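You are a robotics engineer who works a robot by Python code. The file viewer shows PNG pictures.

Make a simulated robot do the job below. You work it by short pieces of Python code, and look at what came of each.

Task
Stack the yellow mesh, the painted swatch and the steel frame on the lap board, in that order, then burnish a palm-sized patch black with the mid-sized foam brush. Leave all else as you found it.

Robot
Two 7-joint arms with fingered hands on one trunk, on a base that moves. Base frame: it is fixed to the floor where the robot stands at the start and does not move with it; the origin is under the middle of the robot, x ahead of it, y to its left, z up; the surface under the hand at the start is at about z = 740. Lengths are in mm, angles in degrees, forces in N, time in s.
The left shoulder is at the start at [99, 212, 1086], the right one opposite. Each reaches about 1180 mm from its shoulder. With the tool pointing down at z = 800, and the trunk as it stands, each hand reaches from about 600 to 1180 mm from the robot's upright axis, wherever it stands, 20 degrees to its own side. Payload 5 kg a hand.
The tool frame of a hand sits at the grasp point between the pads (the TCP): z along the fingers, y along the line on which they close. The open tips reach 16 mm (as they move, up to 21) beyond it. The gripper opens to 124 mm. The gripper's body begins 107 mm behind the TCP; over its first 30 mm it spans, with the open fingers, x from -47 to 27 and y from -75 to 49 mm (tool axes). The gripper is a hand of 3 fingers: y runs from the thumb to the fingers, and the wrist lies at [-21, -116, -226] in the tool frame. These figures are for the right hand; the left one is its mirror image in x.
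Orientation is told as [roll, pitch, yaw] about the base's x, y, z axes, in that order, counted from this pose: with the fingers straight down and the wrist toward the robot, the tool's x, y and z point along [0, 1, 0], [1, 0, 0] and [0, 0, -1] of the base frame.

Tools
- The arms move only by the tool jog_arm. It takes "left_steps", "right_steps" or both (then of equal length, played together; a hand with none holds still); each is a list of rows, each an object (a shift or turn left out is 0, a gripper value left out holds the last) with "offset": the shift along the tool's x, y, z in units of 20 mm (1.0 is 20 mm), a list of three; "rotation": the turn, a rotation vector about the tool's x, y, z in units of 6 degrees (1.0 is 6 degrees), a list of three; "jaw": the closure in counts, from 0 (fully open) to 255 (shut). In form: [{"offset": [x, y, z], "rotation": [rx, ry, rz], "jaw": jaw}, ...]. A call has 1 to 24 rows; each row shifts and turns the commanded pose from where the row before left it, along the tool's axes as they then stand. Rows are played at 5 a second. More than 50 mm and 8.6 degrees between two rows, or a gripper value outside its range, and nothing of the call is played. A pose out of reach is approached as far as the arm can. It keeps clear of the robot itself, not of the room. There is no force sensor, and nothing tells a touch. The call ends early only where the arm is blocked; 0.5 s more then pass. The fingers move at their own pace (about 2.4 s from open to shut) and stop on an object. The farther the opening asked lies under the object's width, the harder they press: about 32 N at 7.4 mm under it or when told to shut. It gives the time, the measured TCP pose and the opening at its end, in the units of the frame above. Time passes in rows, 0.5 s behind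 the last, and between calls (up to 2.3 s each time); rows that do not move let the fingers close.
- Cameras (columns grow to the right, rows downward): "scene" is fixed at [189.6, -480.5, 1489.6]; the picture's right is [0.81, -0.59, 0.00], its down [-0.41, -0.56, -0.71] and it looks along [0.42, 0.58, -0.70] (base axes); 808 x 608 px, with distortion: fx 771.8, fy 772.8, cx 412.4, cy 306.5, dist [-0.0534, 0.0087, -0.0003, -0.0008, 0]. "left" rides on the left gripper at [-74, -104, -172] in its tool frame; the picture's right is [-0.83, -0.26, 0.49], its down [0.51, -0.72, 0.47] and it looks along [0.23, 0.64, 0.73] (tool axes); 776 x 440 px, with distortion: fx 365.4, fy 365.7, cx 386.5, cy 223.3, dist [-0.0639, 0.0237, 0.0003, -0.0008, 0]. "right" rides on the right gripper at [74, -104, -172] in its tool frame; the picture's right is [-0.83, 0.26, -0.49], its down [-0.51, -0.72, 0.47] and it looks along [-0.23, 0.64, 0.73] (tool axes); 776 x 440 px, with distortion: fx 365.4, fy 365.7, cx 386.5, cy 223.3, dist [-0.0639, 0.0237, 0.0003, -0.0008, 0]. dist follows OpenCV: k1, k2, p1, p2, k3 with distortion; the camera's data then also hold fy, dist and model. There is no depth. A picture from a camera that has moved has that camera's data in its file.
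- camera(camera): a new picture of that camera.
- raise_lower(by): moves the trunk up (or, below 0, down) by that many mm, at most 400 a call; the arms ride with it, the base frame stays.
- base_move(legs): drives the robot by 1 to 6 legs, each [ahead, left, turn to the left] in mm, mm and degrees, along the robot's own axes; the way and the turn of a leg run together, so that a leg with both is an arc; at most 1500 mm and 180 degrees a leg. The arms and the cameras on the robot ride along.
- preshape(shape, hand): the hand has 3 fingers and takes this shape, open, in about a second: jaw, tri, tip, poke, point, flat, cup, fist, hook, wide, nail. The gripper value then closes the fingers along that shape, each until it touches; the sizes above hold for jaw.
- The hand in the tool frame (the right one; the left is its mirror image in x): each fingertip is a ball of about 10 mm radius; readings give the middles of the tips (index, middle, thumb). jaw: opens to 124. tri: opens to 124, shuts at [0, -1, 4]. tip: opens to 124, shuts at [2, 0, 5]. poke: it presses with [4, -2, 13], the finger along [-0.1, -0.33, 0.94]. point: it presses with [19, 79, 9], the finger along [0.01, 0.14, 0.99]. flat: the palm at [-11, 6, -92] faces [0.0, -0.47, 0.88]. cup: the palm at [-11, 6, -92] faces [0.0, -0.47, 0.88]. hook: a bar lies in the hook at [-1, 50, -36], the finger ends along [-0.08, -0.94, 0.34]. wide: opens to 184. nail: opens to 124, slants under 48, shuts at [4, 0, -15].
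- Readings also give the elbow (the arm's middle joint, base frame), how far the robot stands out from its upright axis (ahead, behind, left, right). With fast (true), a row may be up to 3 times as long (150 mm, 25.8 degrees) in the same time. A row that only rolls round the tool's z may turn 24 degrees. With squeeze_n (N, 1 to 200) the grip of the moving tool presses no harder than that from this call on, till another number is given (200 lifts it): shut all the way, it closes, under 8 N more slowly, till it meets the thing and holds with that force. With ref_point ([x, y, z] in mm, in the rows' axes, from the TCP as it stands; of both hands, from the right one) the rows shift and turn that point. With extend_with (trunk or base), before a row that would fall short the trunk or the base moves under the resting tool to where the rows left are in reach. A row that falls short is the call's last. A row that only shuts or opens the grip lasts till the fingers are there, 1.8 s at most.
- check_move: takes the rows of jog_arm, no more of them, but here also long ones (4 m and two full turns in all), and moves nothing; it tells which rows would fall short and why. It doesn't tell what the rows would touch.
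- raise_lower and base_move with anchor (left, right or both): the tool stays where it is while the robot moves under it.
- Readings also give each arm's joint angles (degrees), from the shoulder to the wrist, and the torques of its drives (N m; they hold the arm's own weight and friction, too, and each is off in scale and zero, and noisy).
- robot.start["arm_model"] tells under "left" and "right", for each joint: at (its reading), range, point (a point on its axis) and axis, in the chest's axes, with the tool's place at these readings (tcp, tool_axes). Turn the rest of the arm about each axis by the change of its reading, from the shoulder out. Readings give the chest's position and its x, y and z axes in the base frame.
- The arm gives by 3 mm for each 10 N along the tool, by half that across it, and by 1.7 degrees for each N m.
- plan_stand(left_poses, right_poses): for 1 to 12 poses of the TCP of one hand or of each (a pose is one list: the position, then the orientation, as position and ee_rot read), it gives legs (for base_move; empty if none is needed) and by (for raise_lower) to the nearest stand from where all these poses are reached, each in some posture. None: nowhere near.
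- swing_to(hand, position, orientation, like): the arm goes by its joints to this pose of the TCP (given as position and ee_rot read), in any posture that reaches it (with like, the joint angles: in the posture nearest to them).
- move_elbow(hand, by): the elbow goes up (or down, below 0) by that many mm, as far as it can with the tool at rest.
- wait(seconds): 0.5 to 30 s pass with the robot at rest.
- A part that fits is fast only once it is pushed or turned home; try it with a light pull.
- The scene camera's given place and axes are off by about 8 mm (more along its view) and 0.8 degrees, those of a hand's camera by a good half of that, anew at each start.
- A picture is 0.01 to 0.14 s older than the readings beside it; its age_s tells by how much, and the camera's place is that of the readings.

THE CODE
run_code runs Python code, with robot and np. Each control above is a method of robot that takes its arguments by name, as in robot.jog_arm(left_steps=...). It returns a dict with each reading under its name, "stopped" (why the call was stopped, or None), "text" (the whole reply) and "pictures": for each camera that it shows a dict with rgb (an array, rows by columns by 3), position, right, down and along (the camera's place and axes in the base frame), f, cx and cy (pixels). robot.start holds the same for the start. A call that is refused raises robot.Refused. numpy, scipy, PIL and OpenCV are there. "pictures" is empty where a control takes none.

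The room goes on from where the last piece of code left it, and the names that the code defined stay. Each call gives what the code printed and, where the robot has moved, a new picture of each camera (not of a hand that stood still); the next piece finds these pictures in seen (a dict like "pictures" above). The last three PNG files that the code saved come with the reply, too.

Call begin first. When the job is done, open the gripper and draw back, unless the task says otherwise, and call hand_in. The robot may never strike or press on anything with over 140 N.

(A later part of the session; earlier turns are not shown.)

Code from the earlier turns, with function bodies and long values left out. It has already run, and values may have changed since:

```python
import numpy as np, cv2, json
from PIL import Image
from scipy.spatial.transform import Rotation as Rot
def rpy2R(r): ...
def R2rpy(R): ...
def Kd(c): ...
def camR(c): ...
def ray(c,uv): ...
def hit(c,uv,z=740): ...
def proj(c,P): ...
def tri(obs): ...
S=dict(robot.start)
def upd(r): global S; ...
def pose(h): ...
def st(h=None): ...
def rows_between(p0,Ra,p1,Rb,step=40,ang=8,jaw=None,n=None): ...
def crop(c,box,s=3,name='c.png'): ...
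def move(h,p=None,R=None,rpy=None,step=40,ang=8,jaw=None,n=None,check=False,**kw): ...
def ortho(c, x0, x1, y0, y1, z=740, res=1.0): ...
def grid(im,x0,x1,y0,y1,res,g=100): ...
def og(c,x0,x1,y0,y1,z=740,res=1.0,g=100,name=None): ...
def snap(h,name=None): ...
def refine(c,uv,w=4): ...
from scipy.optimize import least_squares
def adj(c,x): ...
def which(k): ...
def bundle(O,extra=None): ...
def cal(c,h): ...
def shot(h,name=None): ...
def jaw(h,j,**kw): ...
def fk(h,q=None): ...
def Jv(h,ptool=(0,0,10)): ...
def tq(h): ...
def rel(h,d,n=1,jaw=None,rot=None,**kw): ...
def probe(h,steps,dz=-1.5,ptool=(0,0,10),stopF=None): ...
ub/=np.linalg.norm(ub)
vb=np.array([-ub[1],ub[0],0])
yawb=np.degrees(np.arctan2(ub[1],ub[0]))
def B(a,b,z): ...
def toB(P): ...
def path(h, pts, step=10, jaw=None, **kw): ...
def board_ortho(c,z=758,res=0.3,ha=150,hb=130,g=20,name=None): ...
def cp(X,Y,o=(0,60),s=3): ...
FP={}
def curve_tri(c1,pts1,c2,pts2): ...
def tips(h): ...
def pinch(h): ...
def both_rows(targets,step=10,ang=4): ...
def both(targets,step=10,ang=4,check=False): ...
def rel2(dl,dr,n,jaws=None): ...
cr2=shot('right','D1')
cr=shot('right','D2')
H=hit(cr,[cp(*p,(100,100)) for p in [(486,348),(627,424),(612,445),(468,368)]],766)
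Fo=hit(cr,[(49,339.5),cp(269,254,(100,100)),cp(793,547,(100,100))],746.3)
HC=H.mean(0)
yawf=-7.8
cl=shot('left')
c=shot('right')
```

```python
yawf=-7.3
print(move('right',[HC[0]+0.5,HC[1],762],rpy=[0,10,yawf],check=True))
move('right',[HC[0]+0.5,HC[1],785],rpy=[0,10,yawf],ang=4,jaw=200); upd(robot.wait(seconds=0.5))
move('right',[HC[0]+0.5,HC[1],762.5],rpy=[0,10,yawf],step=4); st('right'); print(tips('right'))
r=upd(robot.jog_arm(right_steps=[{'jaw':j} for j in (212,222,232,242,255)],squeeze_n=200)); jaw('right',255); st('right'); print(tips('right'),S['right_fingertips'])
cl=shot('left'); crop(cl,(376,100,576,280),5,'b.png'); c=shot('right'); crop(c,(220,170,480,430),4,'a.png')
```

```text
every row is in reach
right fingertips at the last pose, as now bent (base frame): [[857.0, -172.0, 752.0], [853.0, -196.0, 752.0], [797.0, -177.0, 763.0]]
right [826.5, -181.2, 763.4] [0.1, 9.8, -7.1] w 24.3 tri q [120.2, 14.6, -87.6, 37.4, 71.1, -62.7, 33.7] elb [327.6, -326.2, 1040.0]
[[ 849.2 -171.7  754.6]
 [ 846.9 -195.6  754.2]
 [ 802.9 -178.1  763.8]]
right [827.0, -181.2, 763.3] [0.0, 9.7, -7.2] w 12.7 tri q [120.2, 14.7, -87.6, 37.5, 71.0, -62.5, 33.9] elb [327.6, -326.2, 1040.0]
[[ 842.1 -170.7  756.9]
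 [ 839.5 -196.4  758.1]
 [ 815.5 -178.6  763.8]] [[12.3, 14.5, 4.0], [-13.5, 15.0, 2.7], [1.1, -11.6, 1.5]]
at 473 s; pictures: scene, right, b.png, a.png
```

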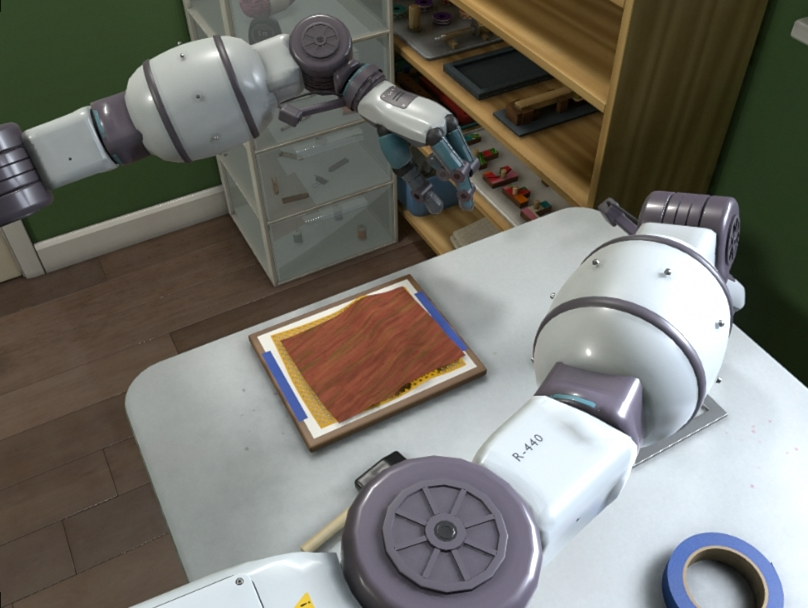

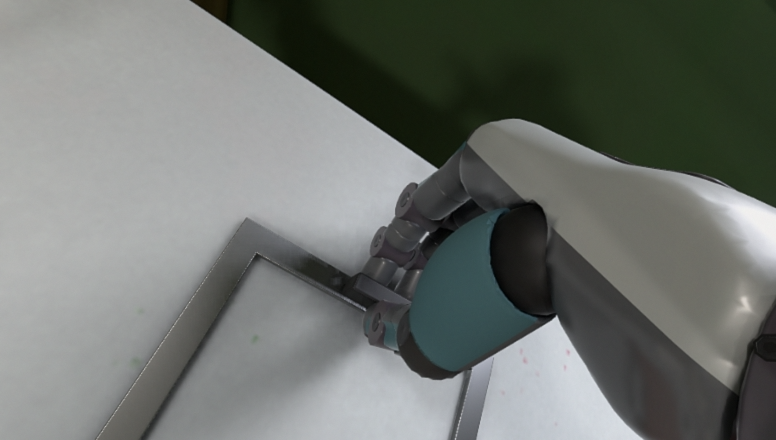

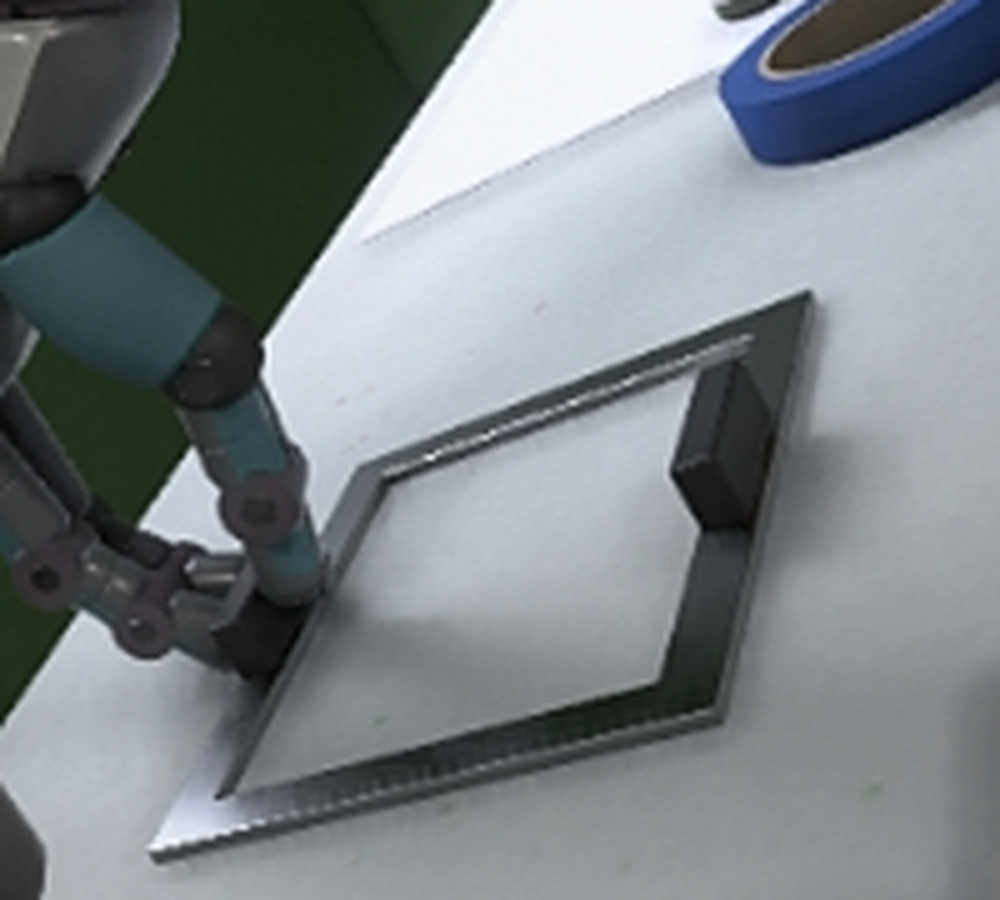

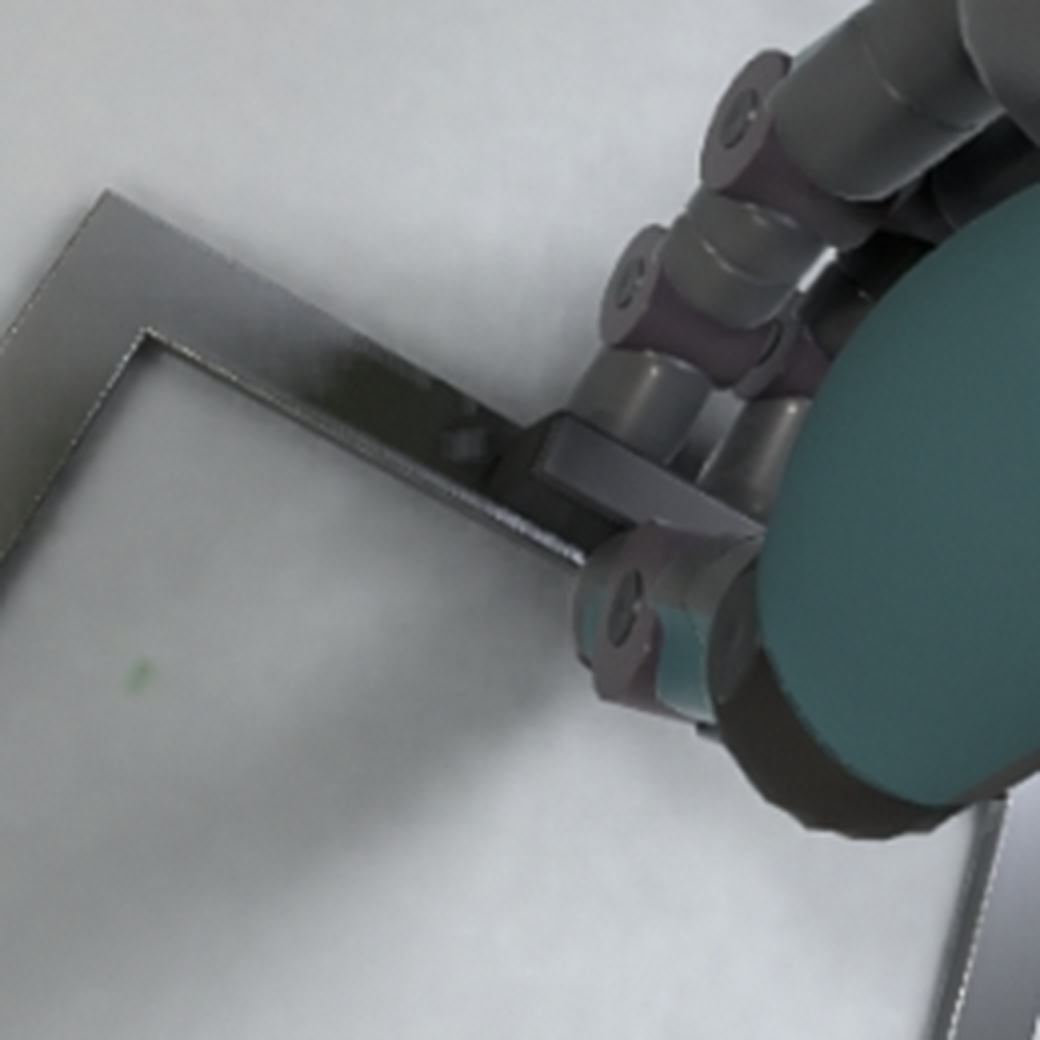

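```python
jaw('right',205); upd(robot.wait(seconds=0.5))
move('right',[828,-181.2,760.5],rpy=[0,8,yawf],step=2); print(tips('right'))
R=pose('right')[1]
r=upd(robot.jog_arm(right_steps=[{'jaw':j,'offset':(R.T@np.array([0,0,-0.2])/20).tolist()} for j in (215,225,235,245,255)])); jaw('right',255); st('right'); print(tips('right'),S['right_fingertips'])
c0=shot('right','F0')
rel('right',[0,0,15],n=5); upd(robot.wait(seconds=1)); st('right'); print(S['right_fingertips'])
cl=shot('left'); crop(cl,(376,100,576,280),5,'b.png'); c=shot('right','F1'); crop(c,(220,170,480,430),4,'a.png')
```

```text
[[ 851.2 -171.2  751.3]
 [ 847.7 -194.5  751.1]
 [ 806.4 -177.2  759.6]]
right [828.4, -179.5, 758.5] [0.2, 8.0, -7.6] w 11.7 tri q [120.3, 15.3, -90.0, 39.3, 71.0, -60.4, 36.3] elb [324.2, -329.9, 1042.2]
[[ 843.1 -170.2  752.1]
 [ 840.2 -194.1  752.4]
 [ 815.8 -176.4  758. ]] [[11.1, 14.1, 4.5], [-12.9, 14.3, 4.1], [1.4, -12.7, 2.3]]
right [828.4, -178.7, 773.1] [0.2, 8.3, -7.4] w 11.0 tri q [121.1, 15.3, -89.4, 39.4, 71.0, -61.7, 36.0] elb [326.3, -334.2, 1046.9]
[[12.2, 13.5, 3.8], [-12.0, 15.4, 3.4], [-0.1, -12.8, 3.0]]
at 481 s; pictures: scene, right, b.png, a.png
```

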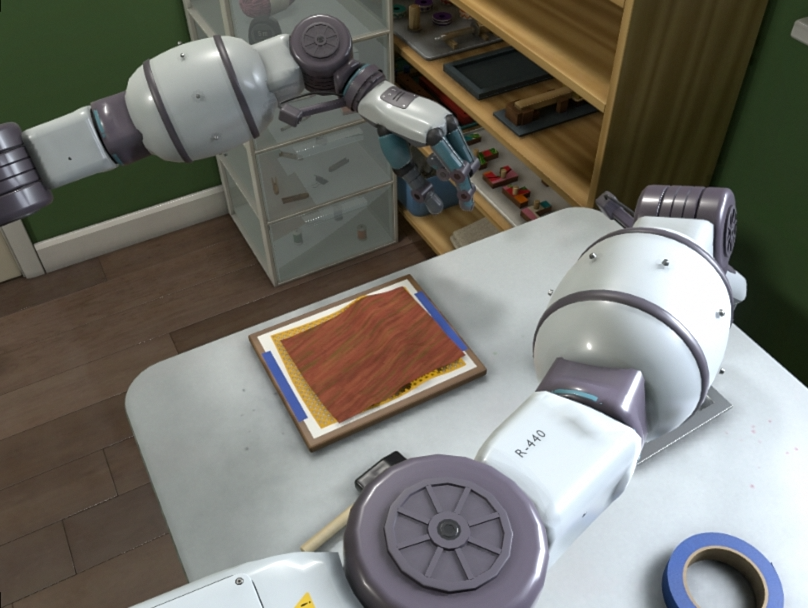

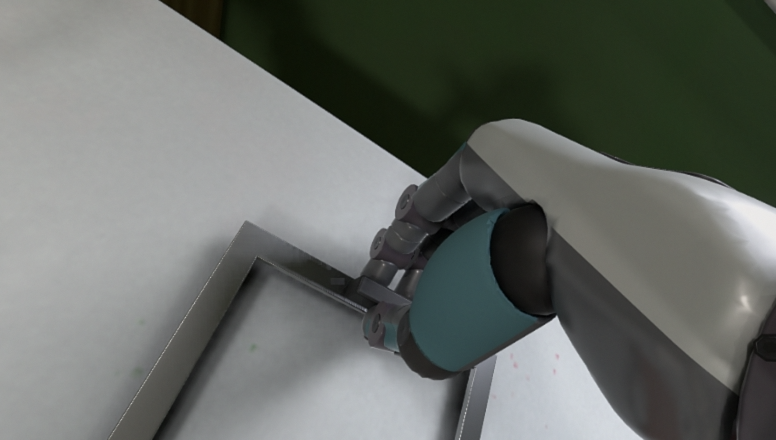

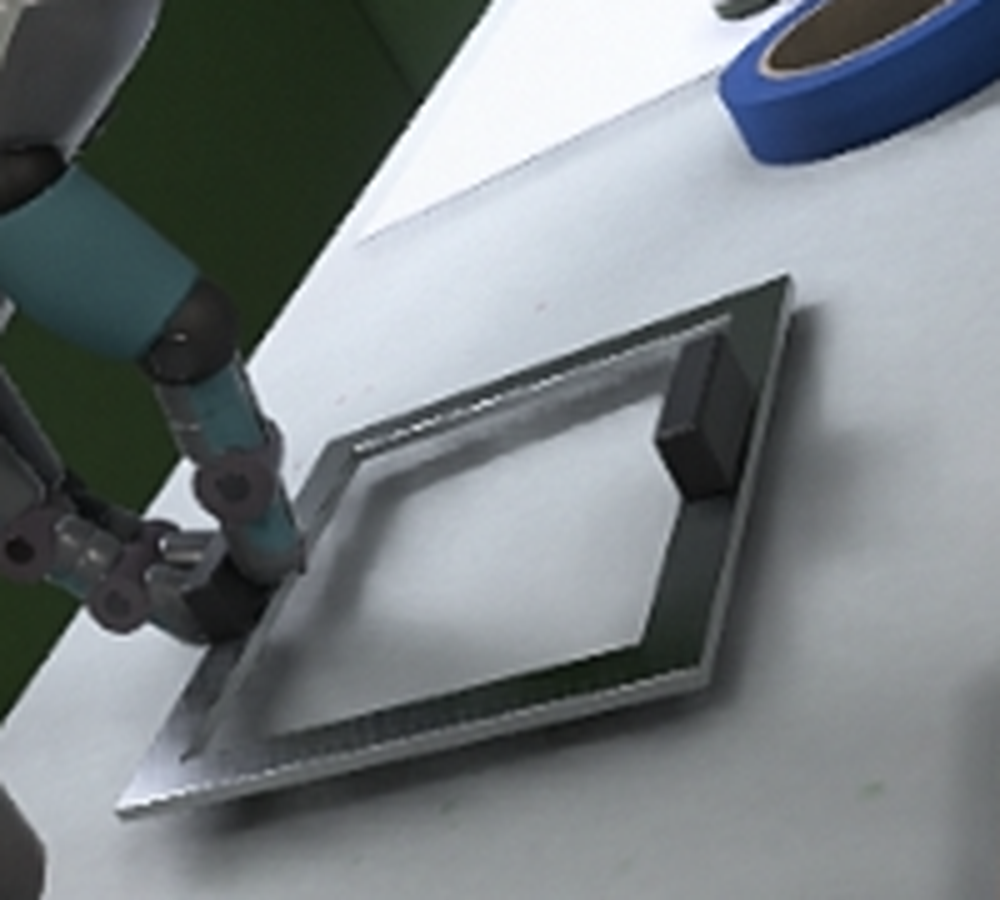

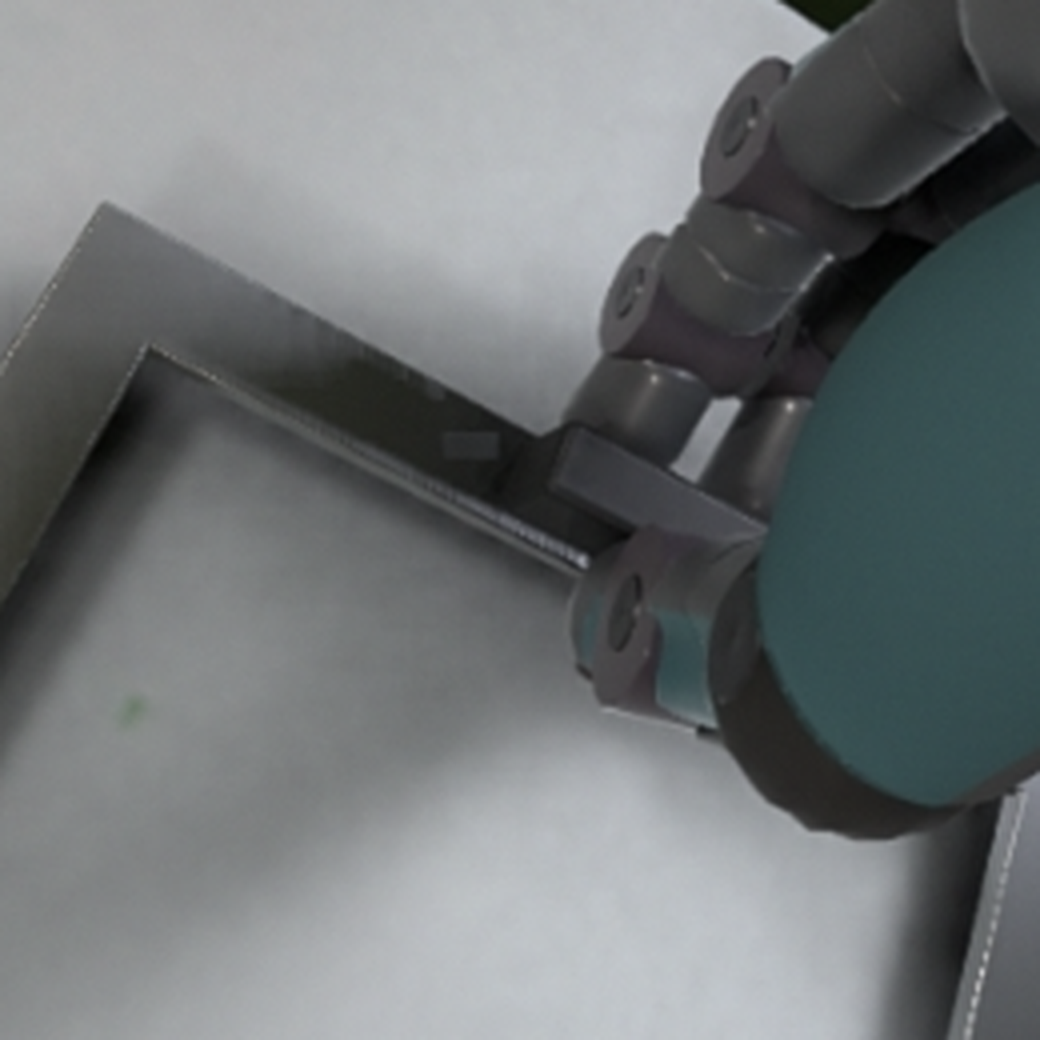

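```python
upd(robot.wait(seconds=5)); c2=shot('right'); cl2=shot('left'); print(S['right_fingertips'])
a=np.hstack([cl['rgb'][130:290,390:550],cl2['rgb'][130:290,390:550]]); Image.fromarray(cv2.resize(a,None,fx=5,fy=5,interpolation=cv2.INTER_CUBIC)).save('a.png')
FM=np.array([[-77.7,95,0],[77.7,95,0],[77.7,-95,0],[-77.7,-95,0.]])  # nl, fl, fr, nr; top face
def fitframe(obs,x0):
    def res(x):
        P=FM@Rot.from_euler('xyz',x[3:],degrees=True).as_matrix().T+x[:3]
        return np.concatenate([proj(c,P[i])[0]-np.array(uv) for c,i,uv in obs])
    s=least_squares(res,x0); return s.x,s.fun
o=(376,100)
print('rest',fitframe([(cl,0,cp(722,707,o,5)),(cl,1,cp(148,851,o,5)),(cl,2,cp(359,468,o,5)),(cl,3,cp(808,290,o,5))],[756,-172,746,0,0,-7]))
print('lift',fitframe([(cl,0,cp(703,670,o,5)),(cl,1,cp(116,810,o,5)),(cl,2,cp(333,440,o,5)),(cl,3,cp(788,274,o,5))],[756,-172,746,0,0,-7]))
```

```text
[[12.2, 13.5, 3.8], [-12.0, 15.4, 3.4], [-0.1, -15.0, 3.1]]
rest (array([ 762.7, -167.2,  745.9,    0.1,   -0.3,   -7.1]), array([-0.3, -0.2,  0.3,  0.1, -0.6, -0.1,  0.5,  0.1]))
lift (array([ 764.4, -169. ,  756.1,    0.7,   -2.7,   -6.3]), array([-0.3, -0. ,  0.4, -0. , -0.7,  0.1,  0.6, -0. ]))
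at 486 s; pictures: scene, a.png
```

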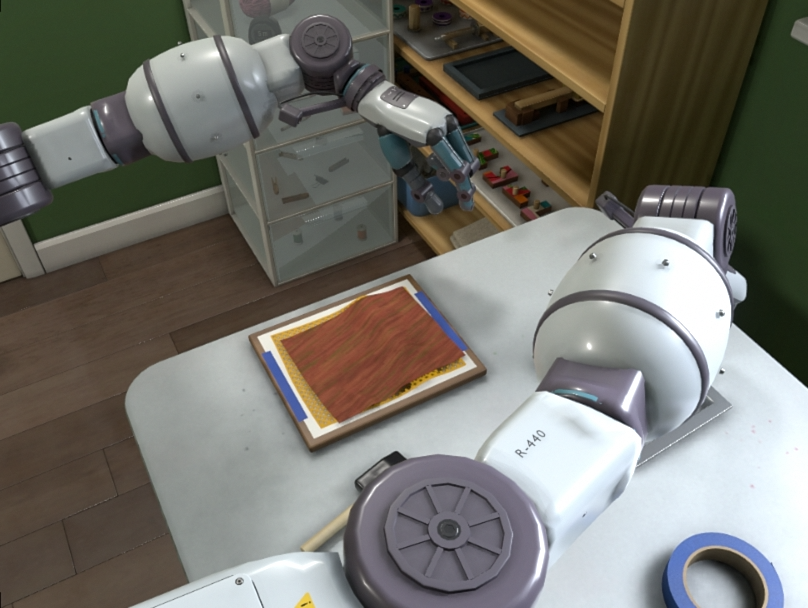

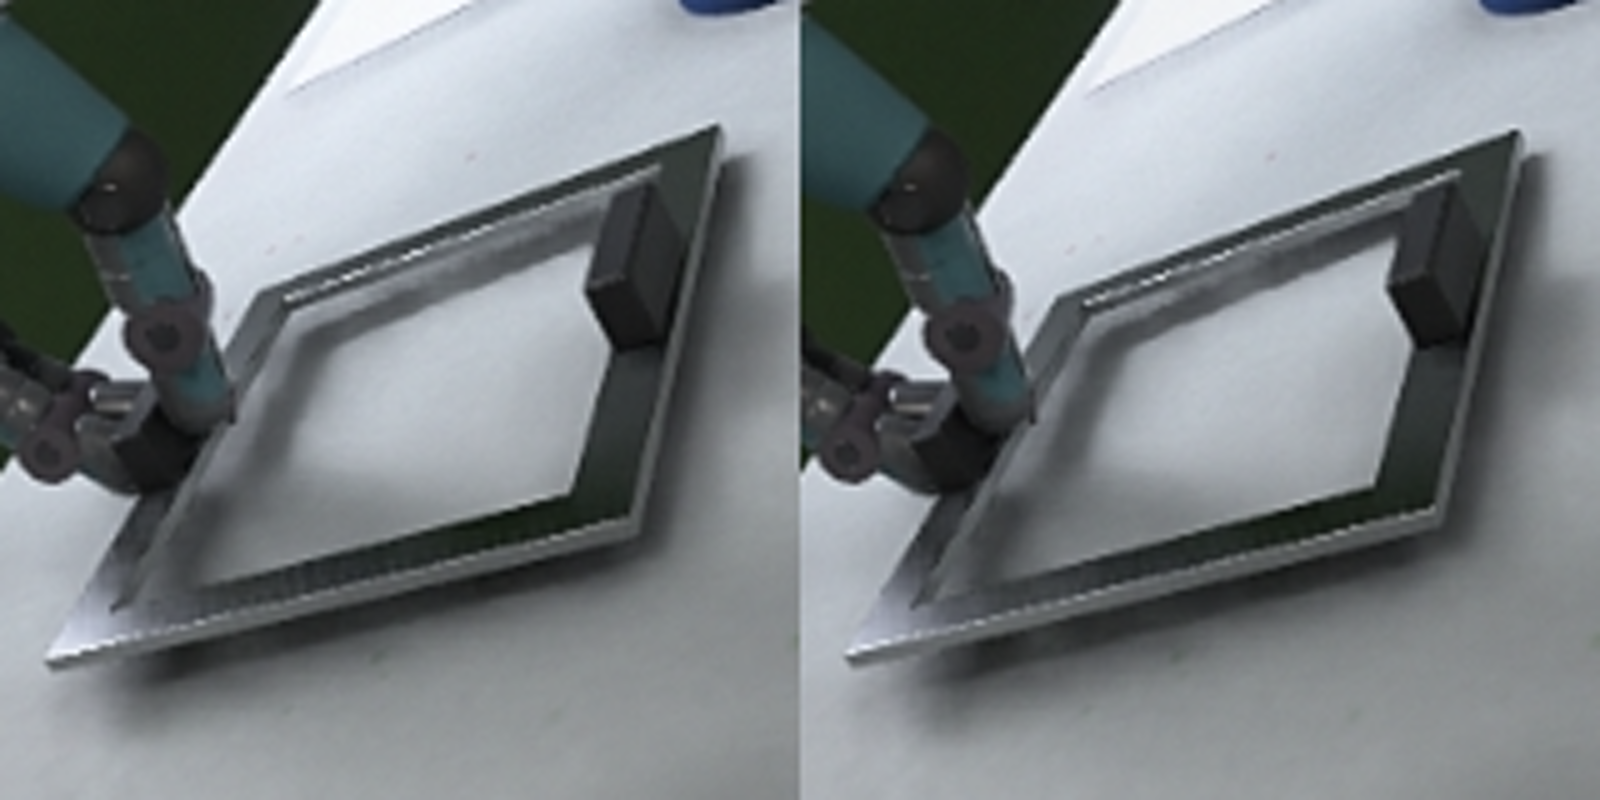

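```python
def ftcp(cen,yaw,z): 
    return np.array([cen[0]+70*np.cos(np.radians(yaw+1)),cen[1]+70*np.sin(np.radians(yaw+1)),z])
c_end=B(10.5,-3,0); c_st=np.array([759,-171,0]); yend=yawb+4+90-1
pts=[(ftcp(c_st,-7.4,840),rpy2R([0,11,-7.4]))]+[(ftcp(c_st+(c_end-c_st)*t,-7.4+(yend+7.4)*t,840),rpy2R([0,11,-7.4+(yend+7.4)*t])) for t in (0.25,0.5,0.75,1)]
p,R=pose('right'); rows=[]
for q,Rq in pts+[(ftcp(c_end,yend,775),pts[-1][1])]:
    rows+=rows_between(p,R,q,Rq,n=3); p,R=q,Rq
print(robot.check_move(right_steps=rows)['text'])
move('left',[620,330,890],rpy=[0,-27,-62],step=45); move('left',[480,380,870],rpy=[0,-25,-55],step=45)
```

```text
every row is in reach
right fingertips at the last pose, as now bent (base frame): [[532.0, 142.0, 768.0], [556.0, 142.0, 768.0], [542.0, 115.0, 774.0]]
at 490 s; pictures: scene, left
```

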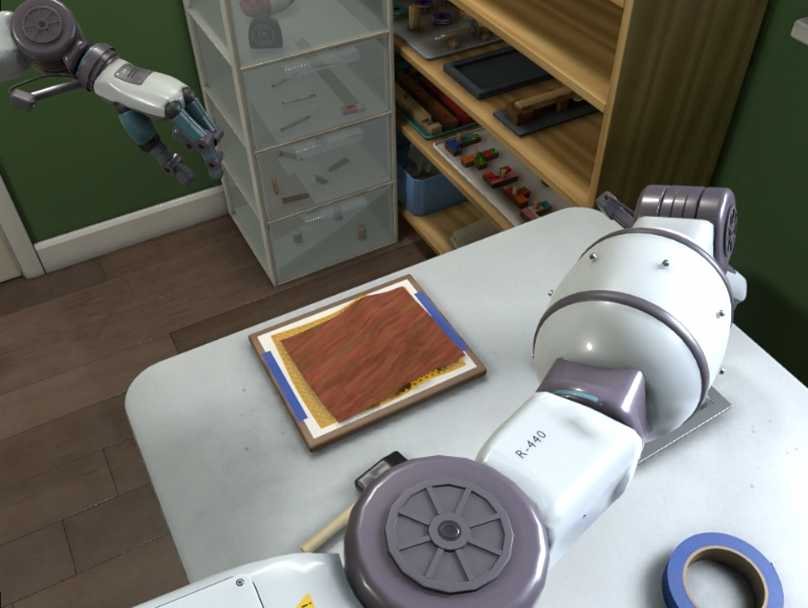

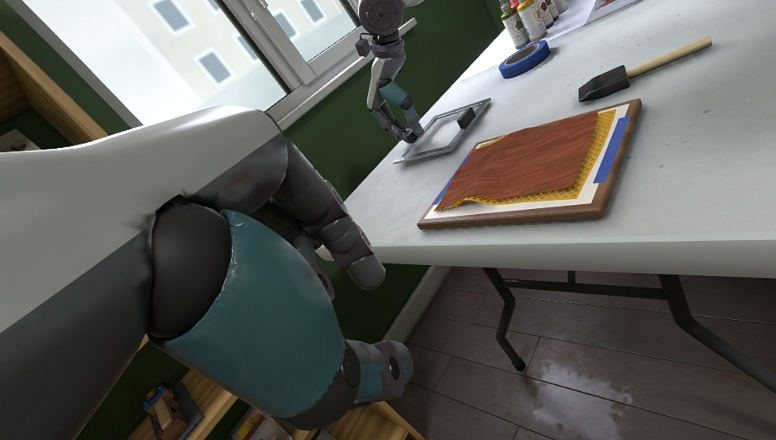

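```python
path('right',pts[:1],step=10)
path('right',pts[1:3],step=16); st('right'); print(S['right_fingertips'])
cl=shot('left'); crop(cl,(360,20,720,280),3,'a.png')
```

```text
right [702.6, -10.0, 839.4] [0.2, 10.8, 38.9] w 10.5 tri q [123.3, 18.4, -84.2, 63.9, 82.6, -67.0, 6.6] elb [324.2, -361.6, 1062.4]
[[12.2, 13.5, 3.8], [-12.0, 15.4, 3.4], [1.7, -14.7, 3.4]]
at 495 s; pictures: scene, right, a.png
```

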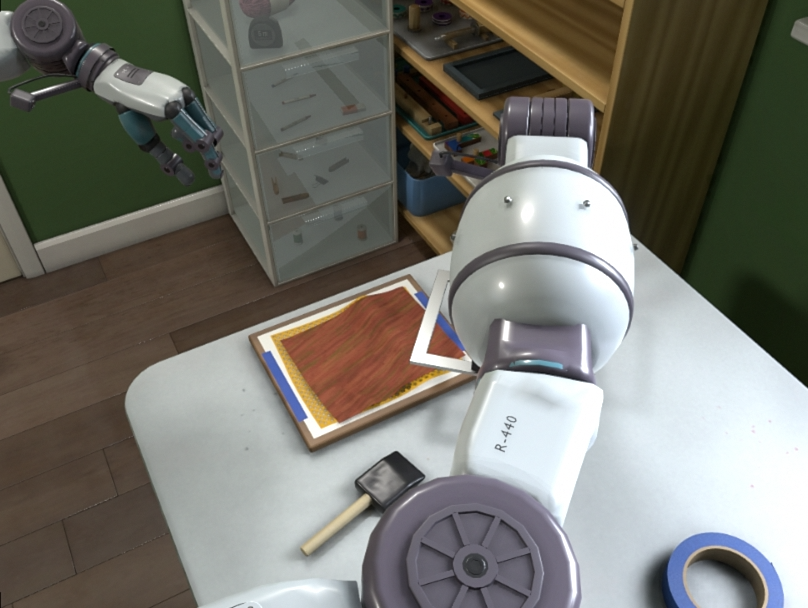

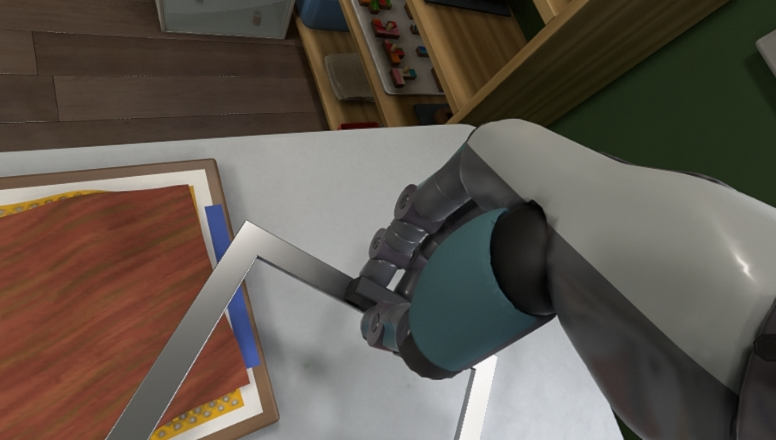

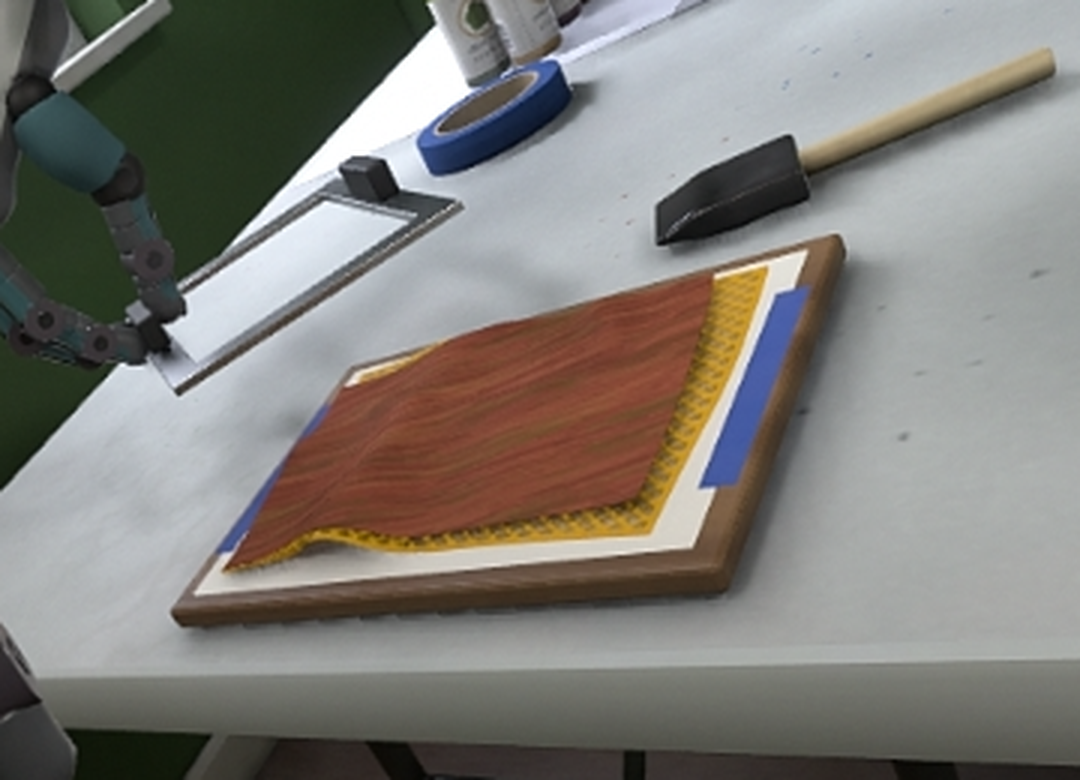

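```python
path('right',pts[3:],step=16)
path('right',[(ftcp(c_end,yend,803),pts[-1][1])],step=8); st('right'); print(S['right_fingertips'])
cl=shot('left'); crop(cl,(400,60,680,260),4,'a.png'); cr=shot('right'); cs=shot('scene')
zf=pose('right')[0][2]-12.2
Image.fromarray(np.hstack([board_ortho(cr,res=0.35,z=z) for z in (759,zf)])).save('b.png')
```

```text
right [542.6, 130.0, 801.7] [0.0, 11.1, 85.6] w 10.5 tri q [118.4, 13.6, -82.6, 78.1, 91.5, -69.8, -23.8] elb [327.2, -319.3, 1021.8]
[[12.2, 13.5, 3.8], [-12.0, 15.4, 3.4], [1.7, -14.7, 3.4]]
at 499 s; pictures: scene, right, a.png, b.png
```

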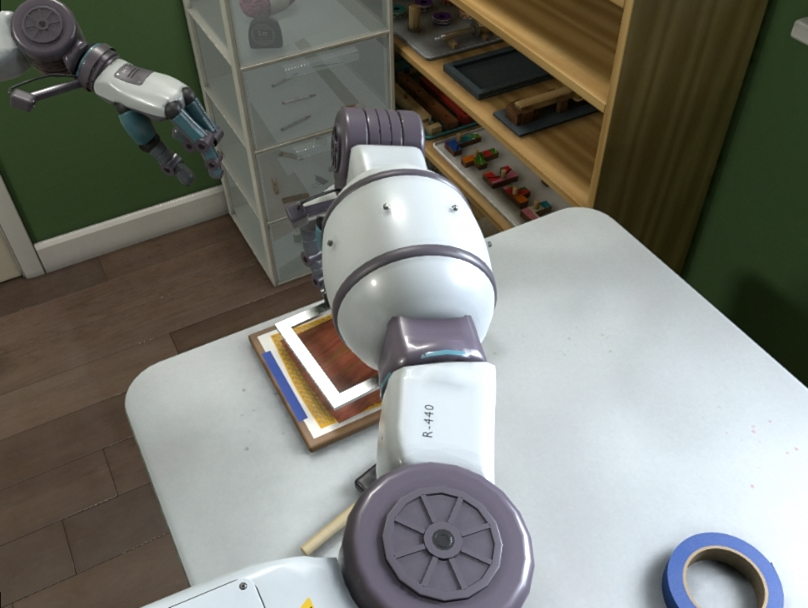

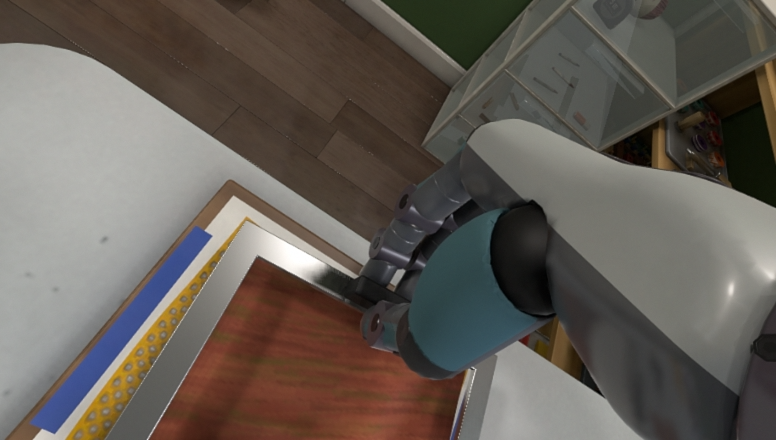

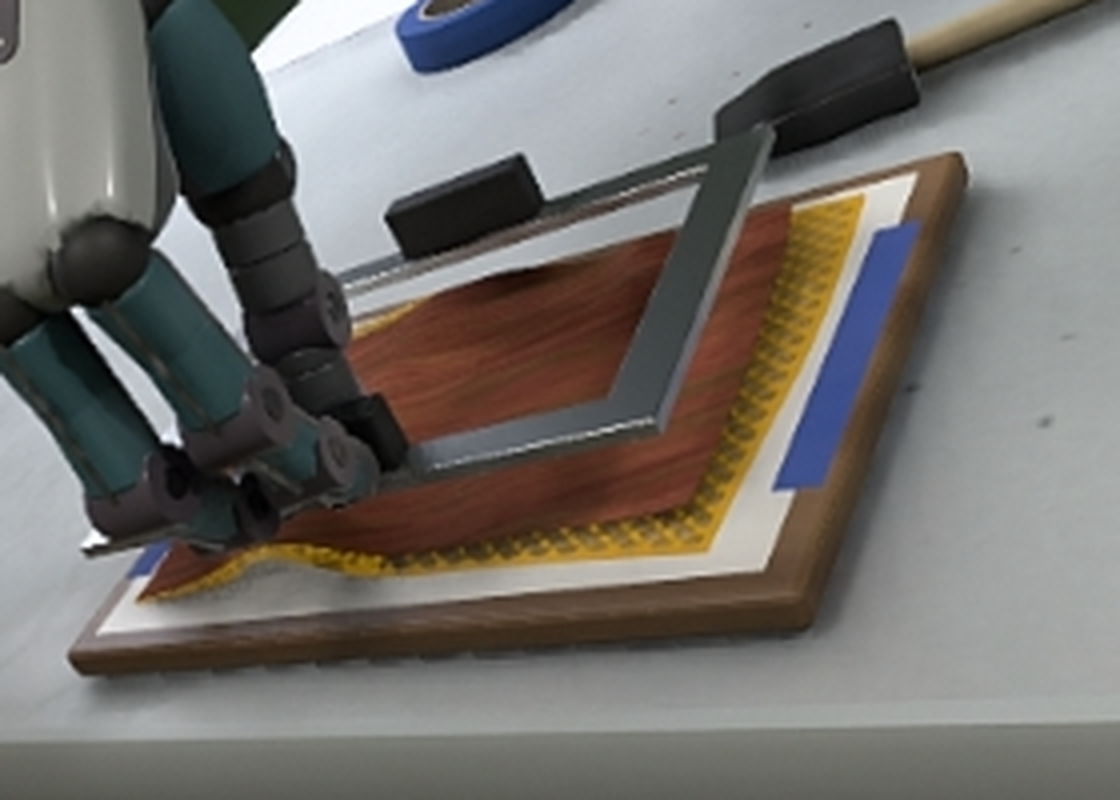

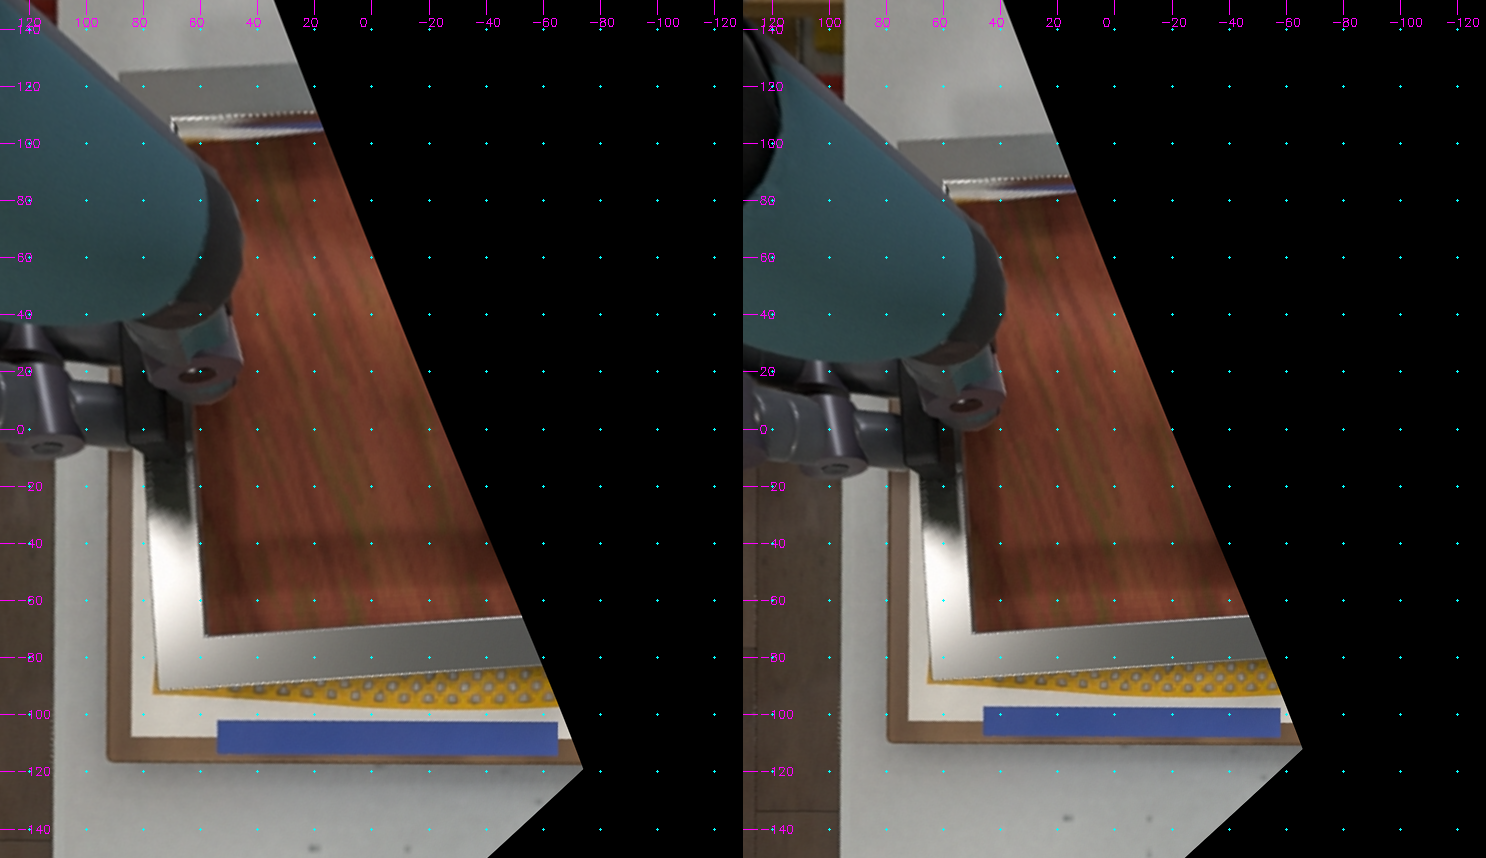

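```python
rel('right',2.5*ub-2*vb+np.array([0,0,-12]),n=4)
rel('right',[0,0,-9],n=4); print(S['right_position'])
probe('right',9,dz=-1,stopF=4)
cl=shot('left'); crop(cl,(400,60,680,260),4,'a.png')
```

```text
[544.7, 127.1, 781.1]
cmd 780.1 [544.6, 128.0, 781.3] [0.0, 11.1, 85.6] Fz -0.6 [ 0.76 -1.47 -0.35 -0.79  0.    0.19 -0.08] tipz [3.8, 3.4, 3.4] 10.5
cmd 779.1 [545.2, 128.1, 779.3] [0.0, 11.1, 85.6] Fz -0.9 [ 1.14 -0.04  0.52  0.19 -0.09  0.02  0.08] tipz [3.8, 3.4, 3.4] 10.5
cmd 778.1 [545.5, 128.0, 778.9] [0.0, 11.1, 85.6] Fz -0.8 [ 0.67 -1.09  0.87  0.07 -0.13  0.09 -0.07] tipz [3.8, 3.4, 3.4] 10.5
cmd 777.1 [545.5, 128.5, 777.2] [0.0, 11.1, 85.6] Fz 0.1 [ 0.52 -1.15  0.35 -0.81 -0.17 -0.05  0.06] tipz [3.8, 3.4, 3.4] 10.5
cmd 776.1 [544.0, 127.2, 776.5] [0.0, 11.1, 85.6] Fz 2.2 [-0.25 -0.75 -0.32  0.55 -0.35 -0.38  0.03] tipz [3.8, 3.4, 3.4] 10.5
cmd 775.1 [544.9, 128.7, 776.3] [0.0, 11.2, 85.6] Fz 2.1 [-1.83 -0.87 -0.6  -0.72 -0.06 -0.16 -0.02] tipz [3.8, 3.4, 3.4] 10.5
cmd 774.1 [545.0, 128.7, 776.3] [0.0, 11.2, 85.6] Fz 2.2 [-1.06  0.83 -1.08 -0.33 -0.28 -0.09  0.1 ] tipz [3.8, 3.4, 3.4] 10.5
cmd 773.1 [544.6, 128.5, 773.6] [0.0, 11.2, 85.6] Fz 1.6 [-0.03  0.85 -0.41 -0.55 -0.43 -0.03 -0.05] tipz [3.8, 2.9, 3.4] 10.8
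cmd 772.1 [545.1, 128.4, 774.4] [-0.1, 11.1, 85.6] Fz 4.2 [-2.2  -0.42 -2.   -1.32 -0.18 -0.37  0.04] tipz [3.8, 2.9, 3.4] 10.8
at 507 s; pictures: scene, right, a.png
```

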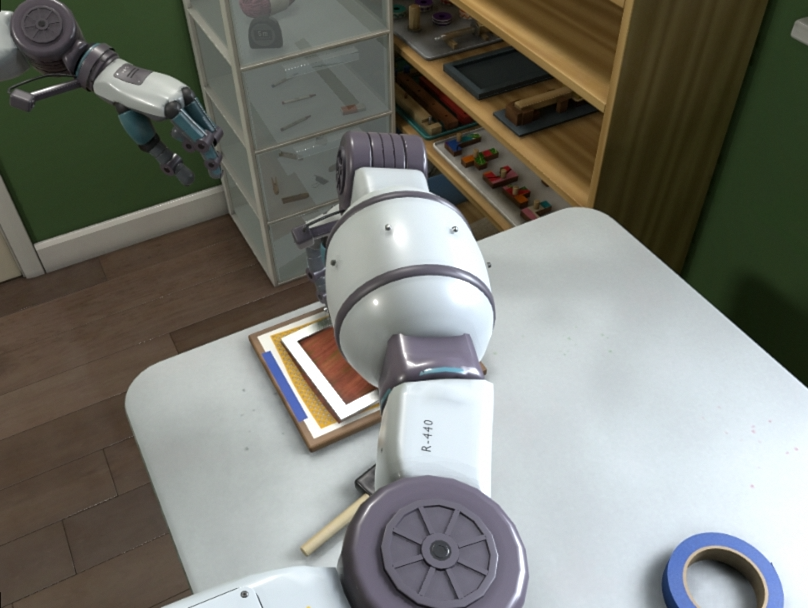

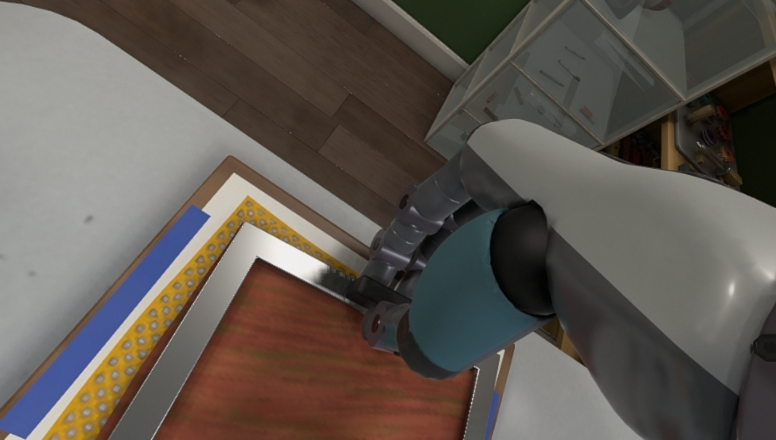

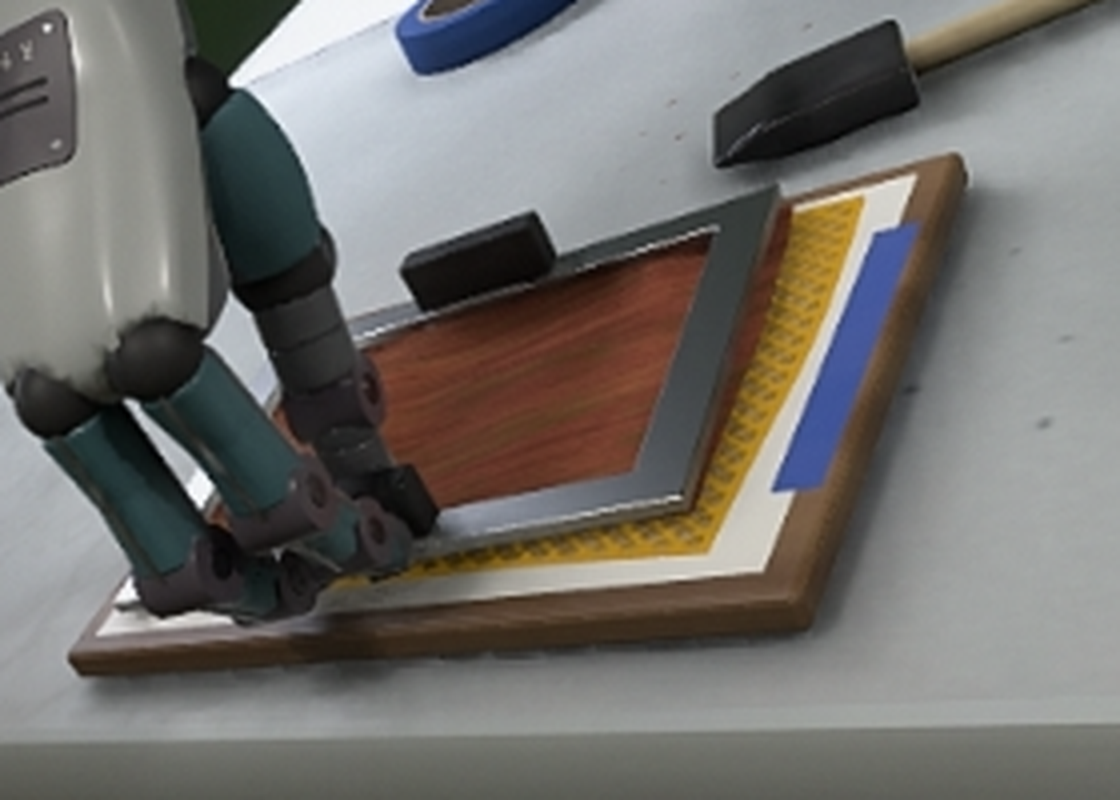

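```python
rel('right',[0,0,2])
R=pose('right')[1]
r=upd(robot.jog_arm(right_steps=[{'jaw':j,'offset':(R.T@np.array([0,0,0.5])/20).tolist()} for j in (240,230,222,215,208,200)])); upd(robot.wait(seconds=0.7)); print(S['right_width'],tips('right'))
rel('right',[0,0,40],n=8)
move('right',B(0,30,900),rpy=[0,5,60],step=25)
move('right',[470,-130,900],rpy=[0,0,10],step=30)
cr=shot('right')
move('right',[560,-330,920],rpy=[0,0,0],step=30)
cl=shot('left'); cs=shot('scene')
Image.fromarray(np.hstack([board_ortho(c,res=0.35,z=761) for c in (cs,cr)])).save('a.png'); crop(cl,(400,60,680,260),4,'b.png')
```

```text
24.9 [[536.  149.6 767.5]
 [560.7 147.7 768.7]
 [544.2 102.4 777.9]]
at 517 s; pictures: scene, right, a.png, b.png
```

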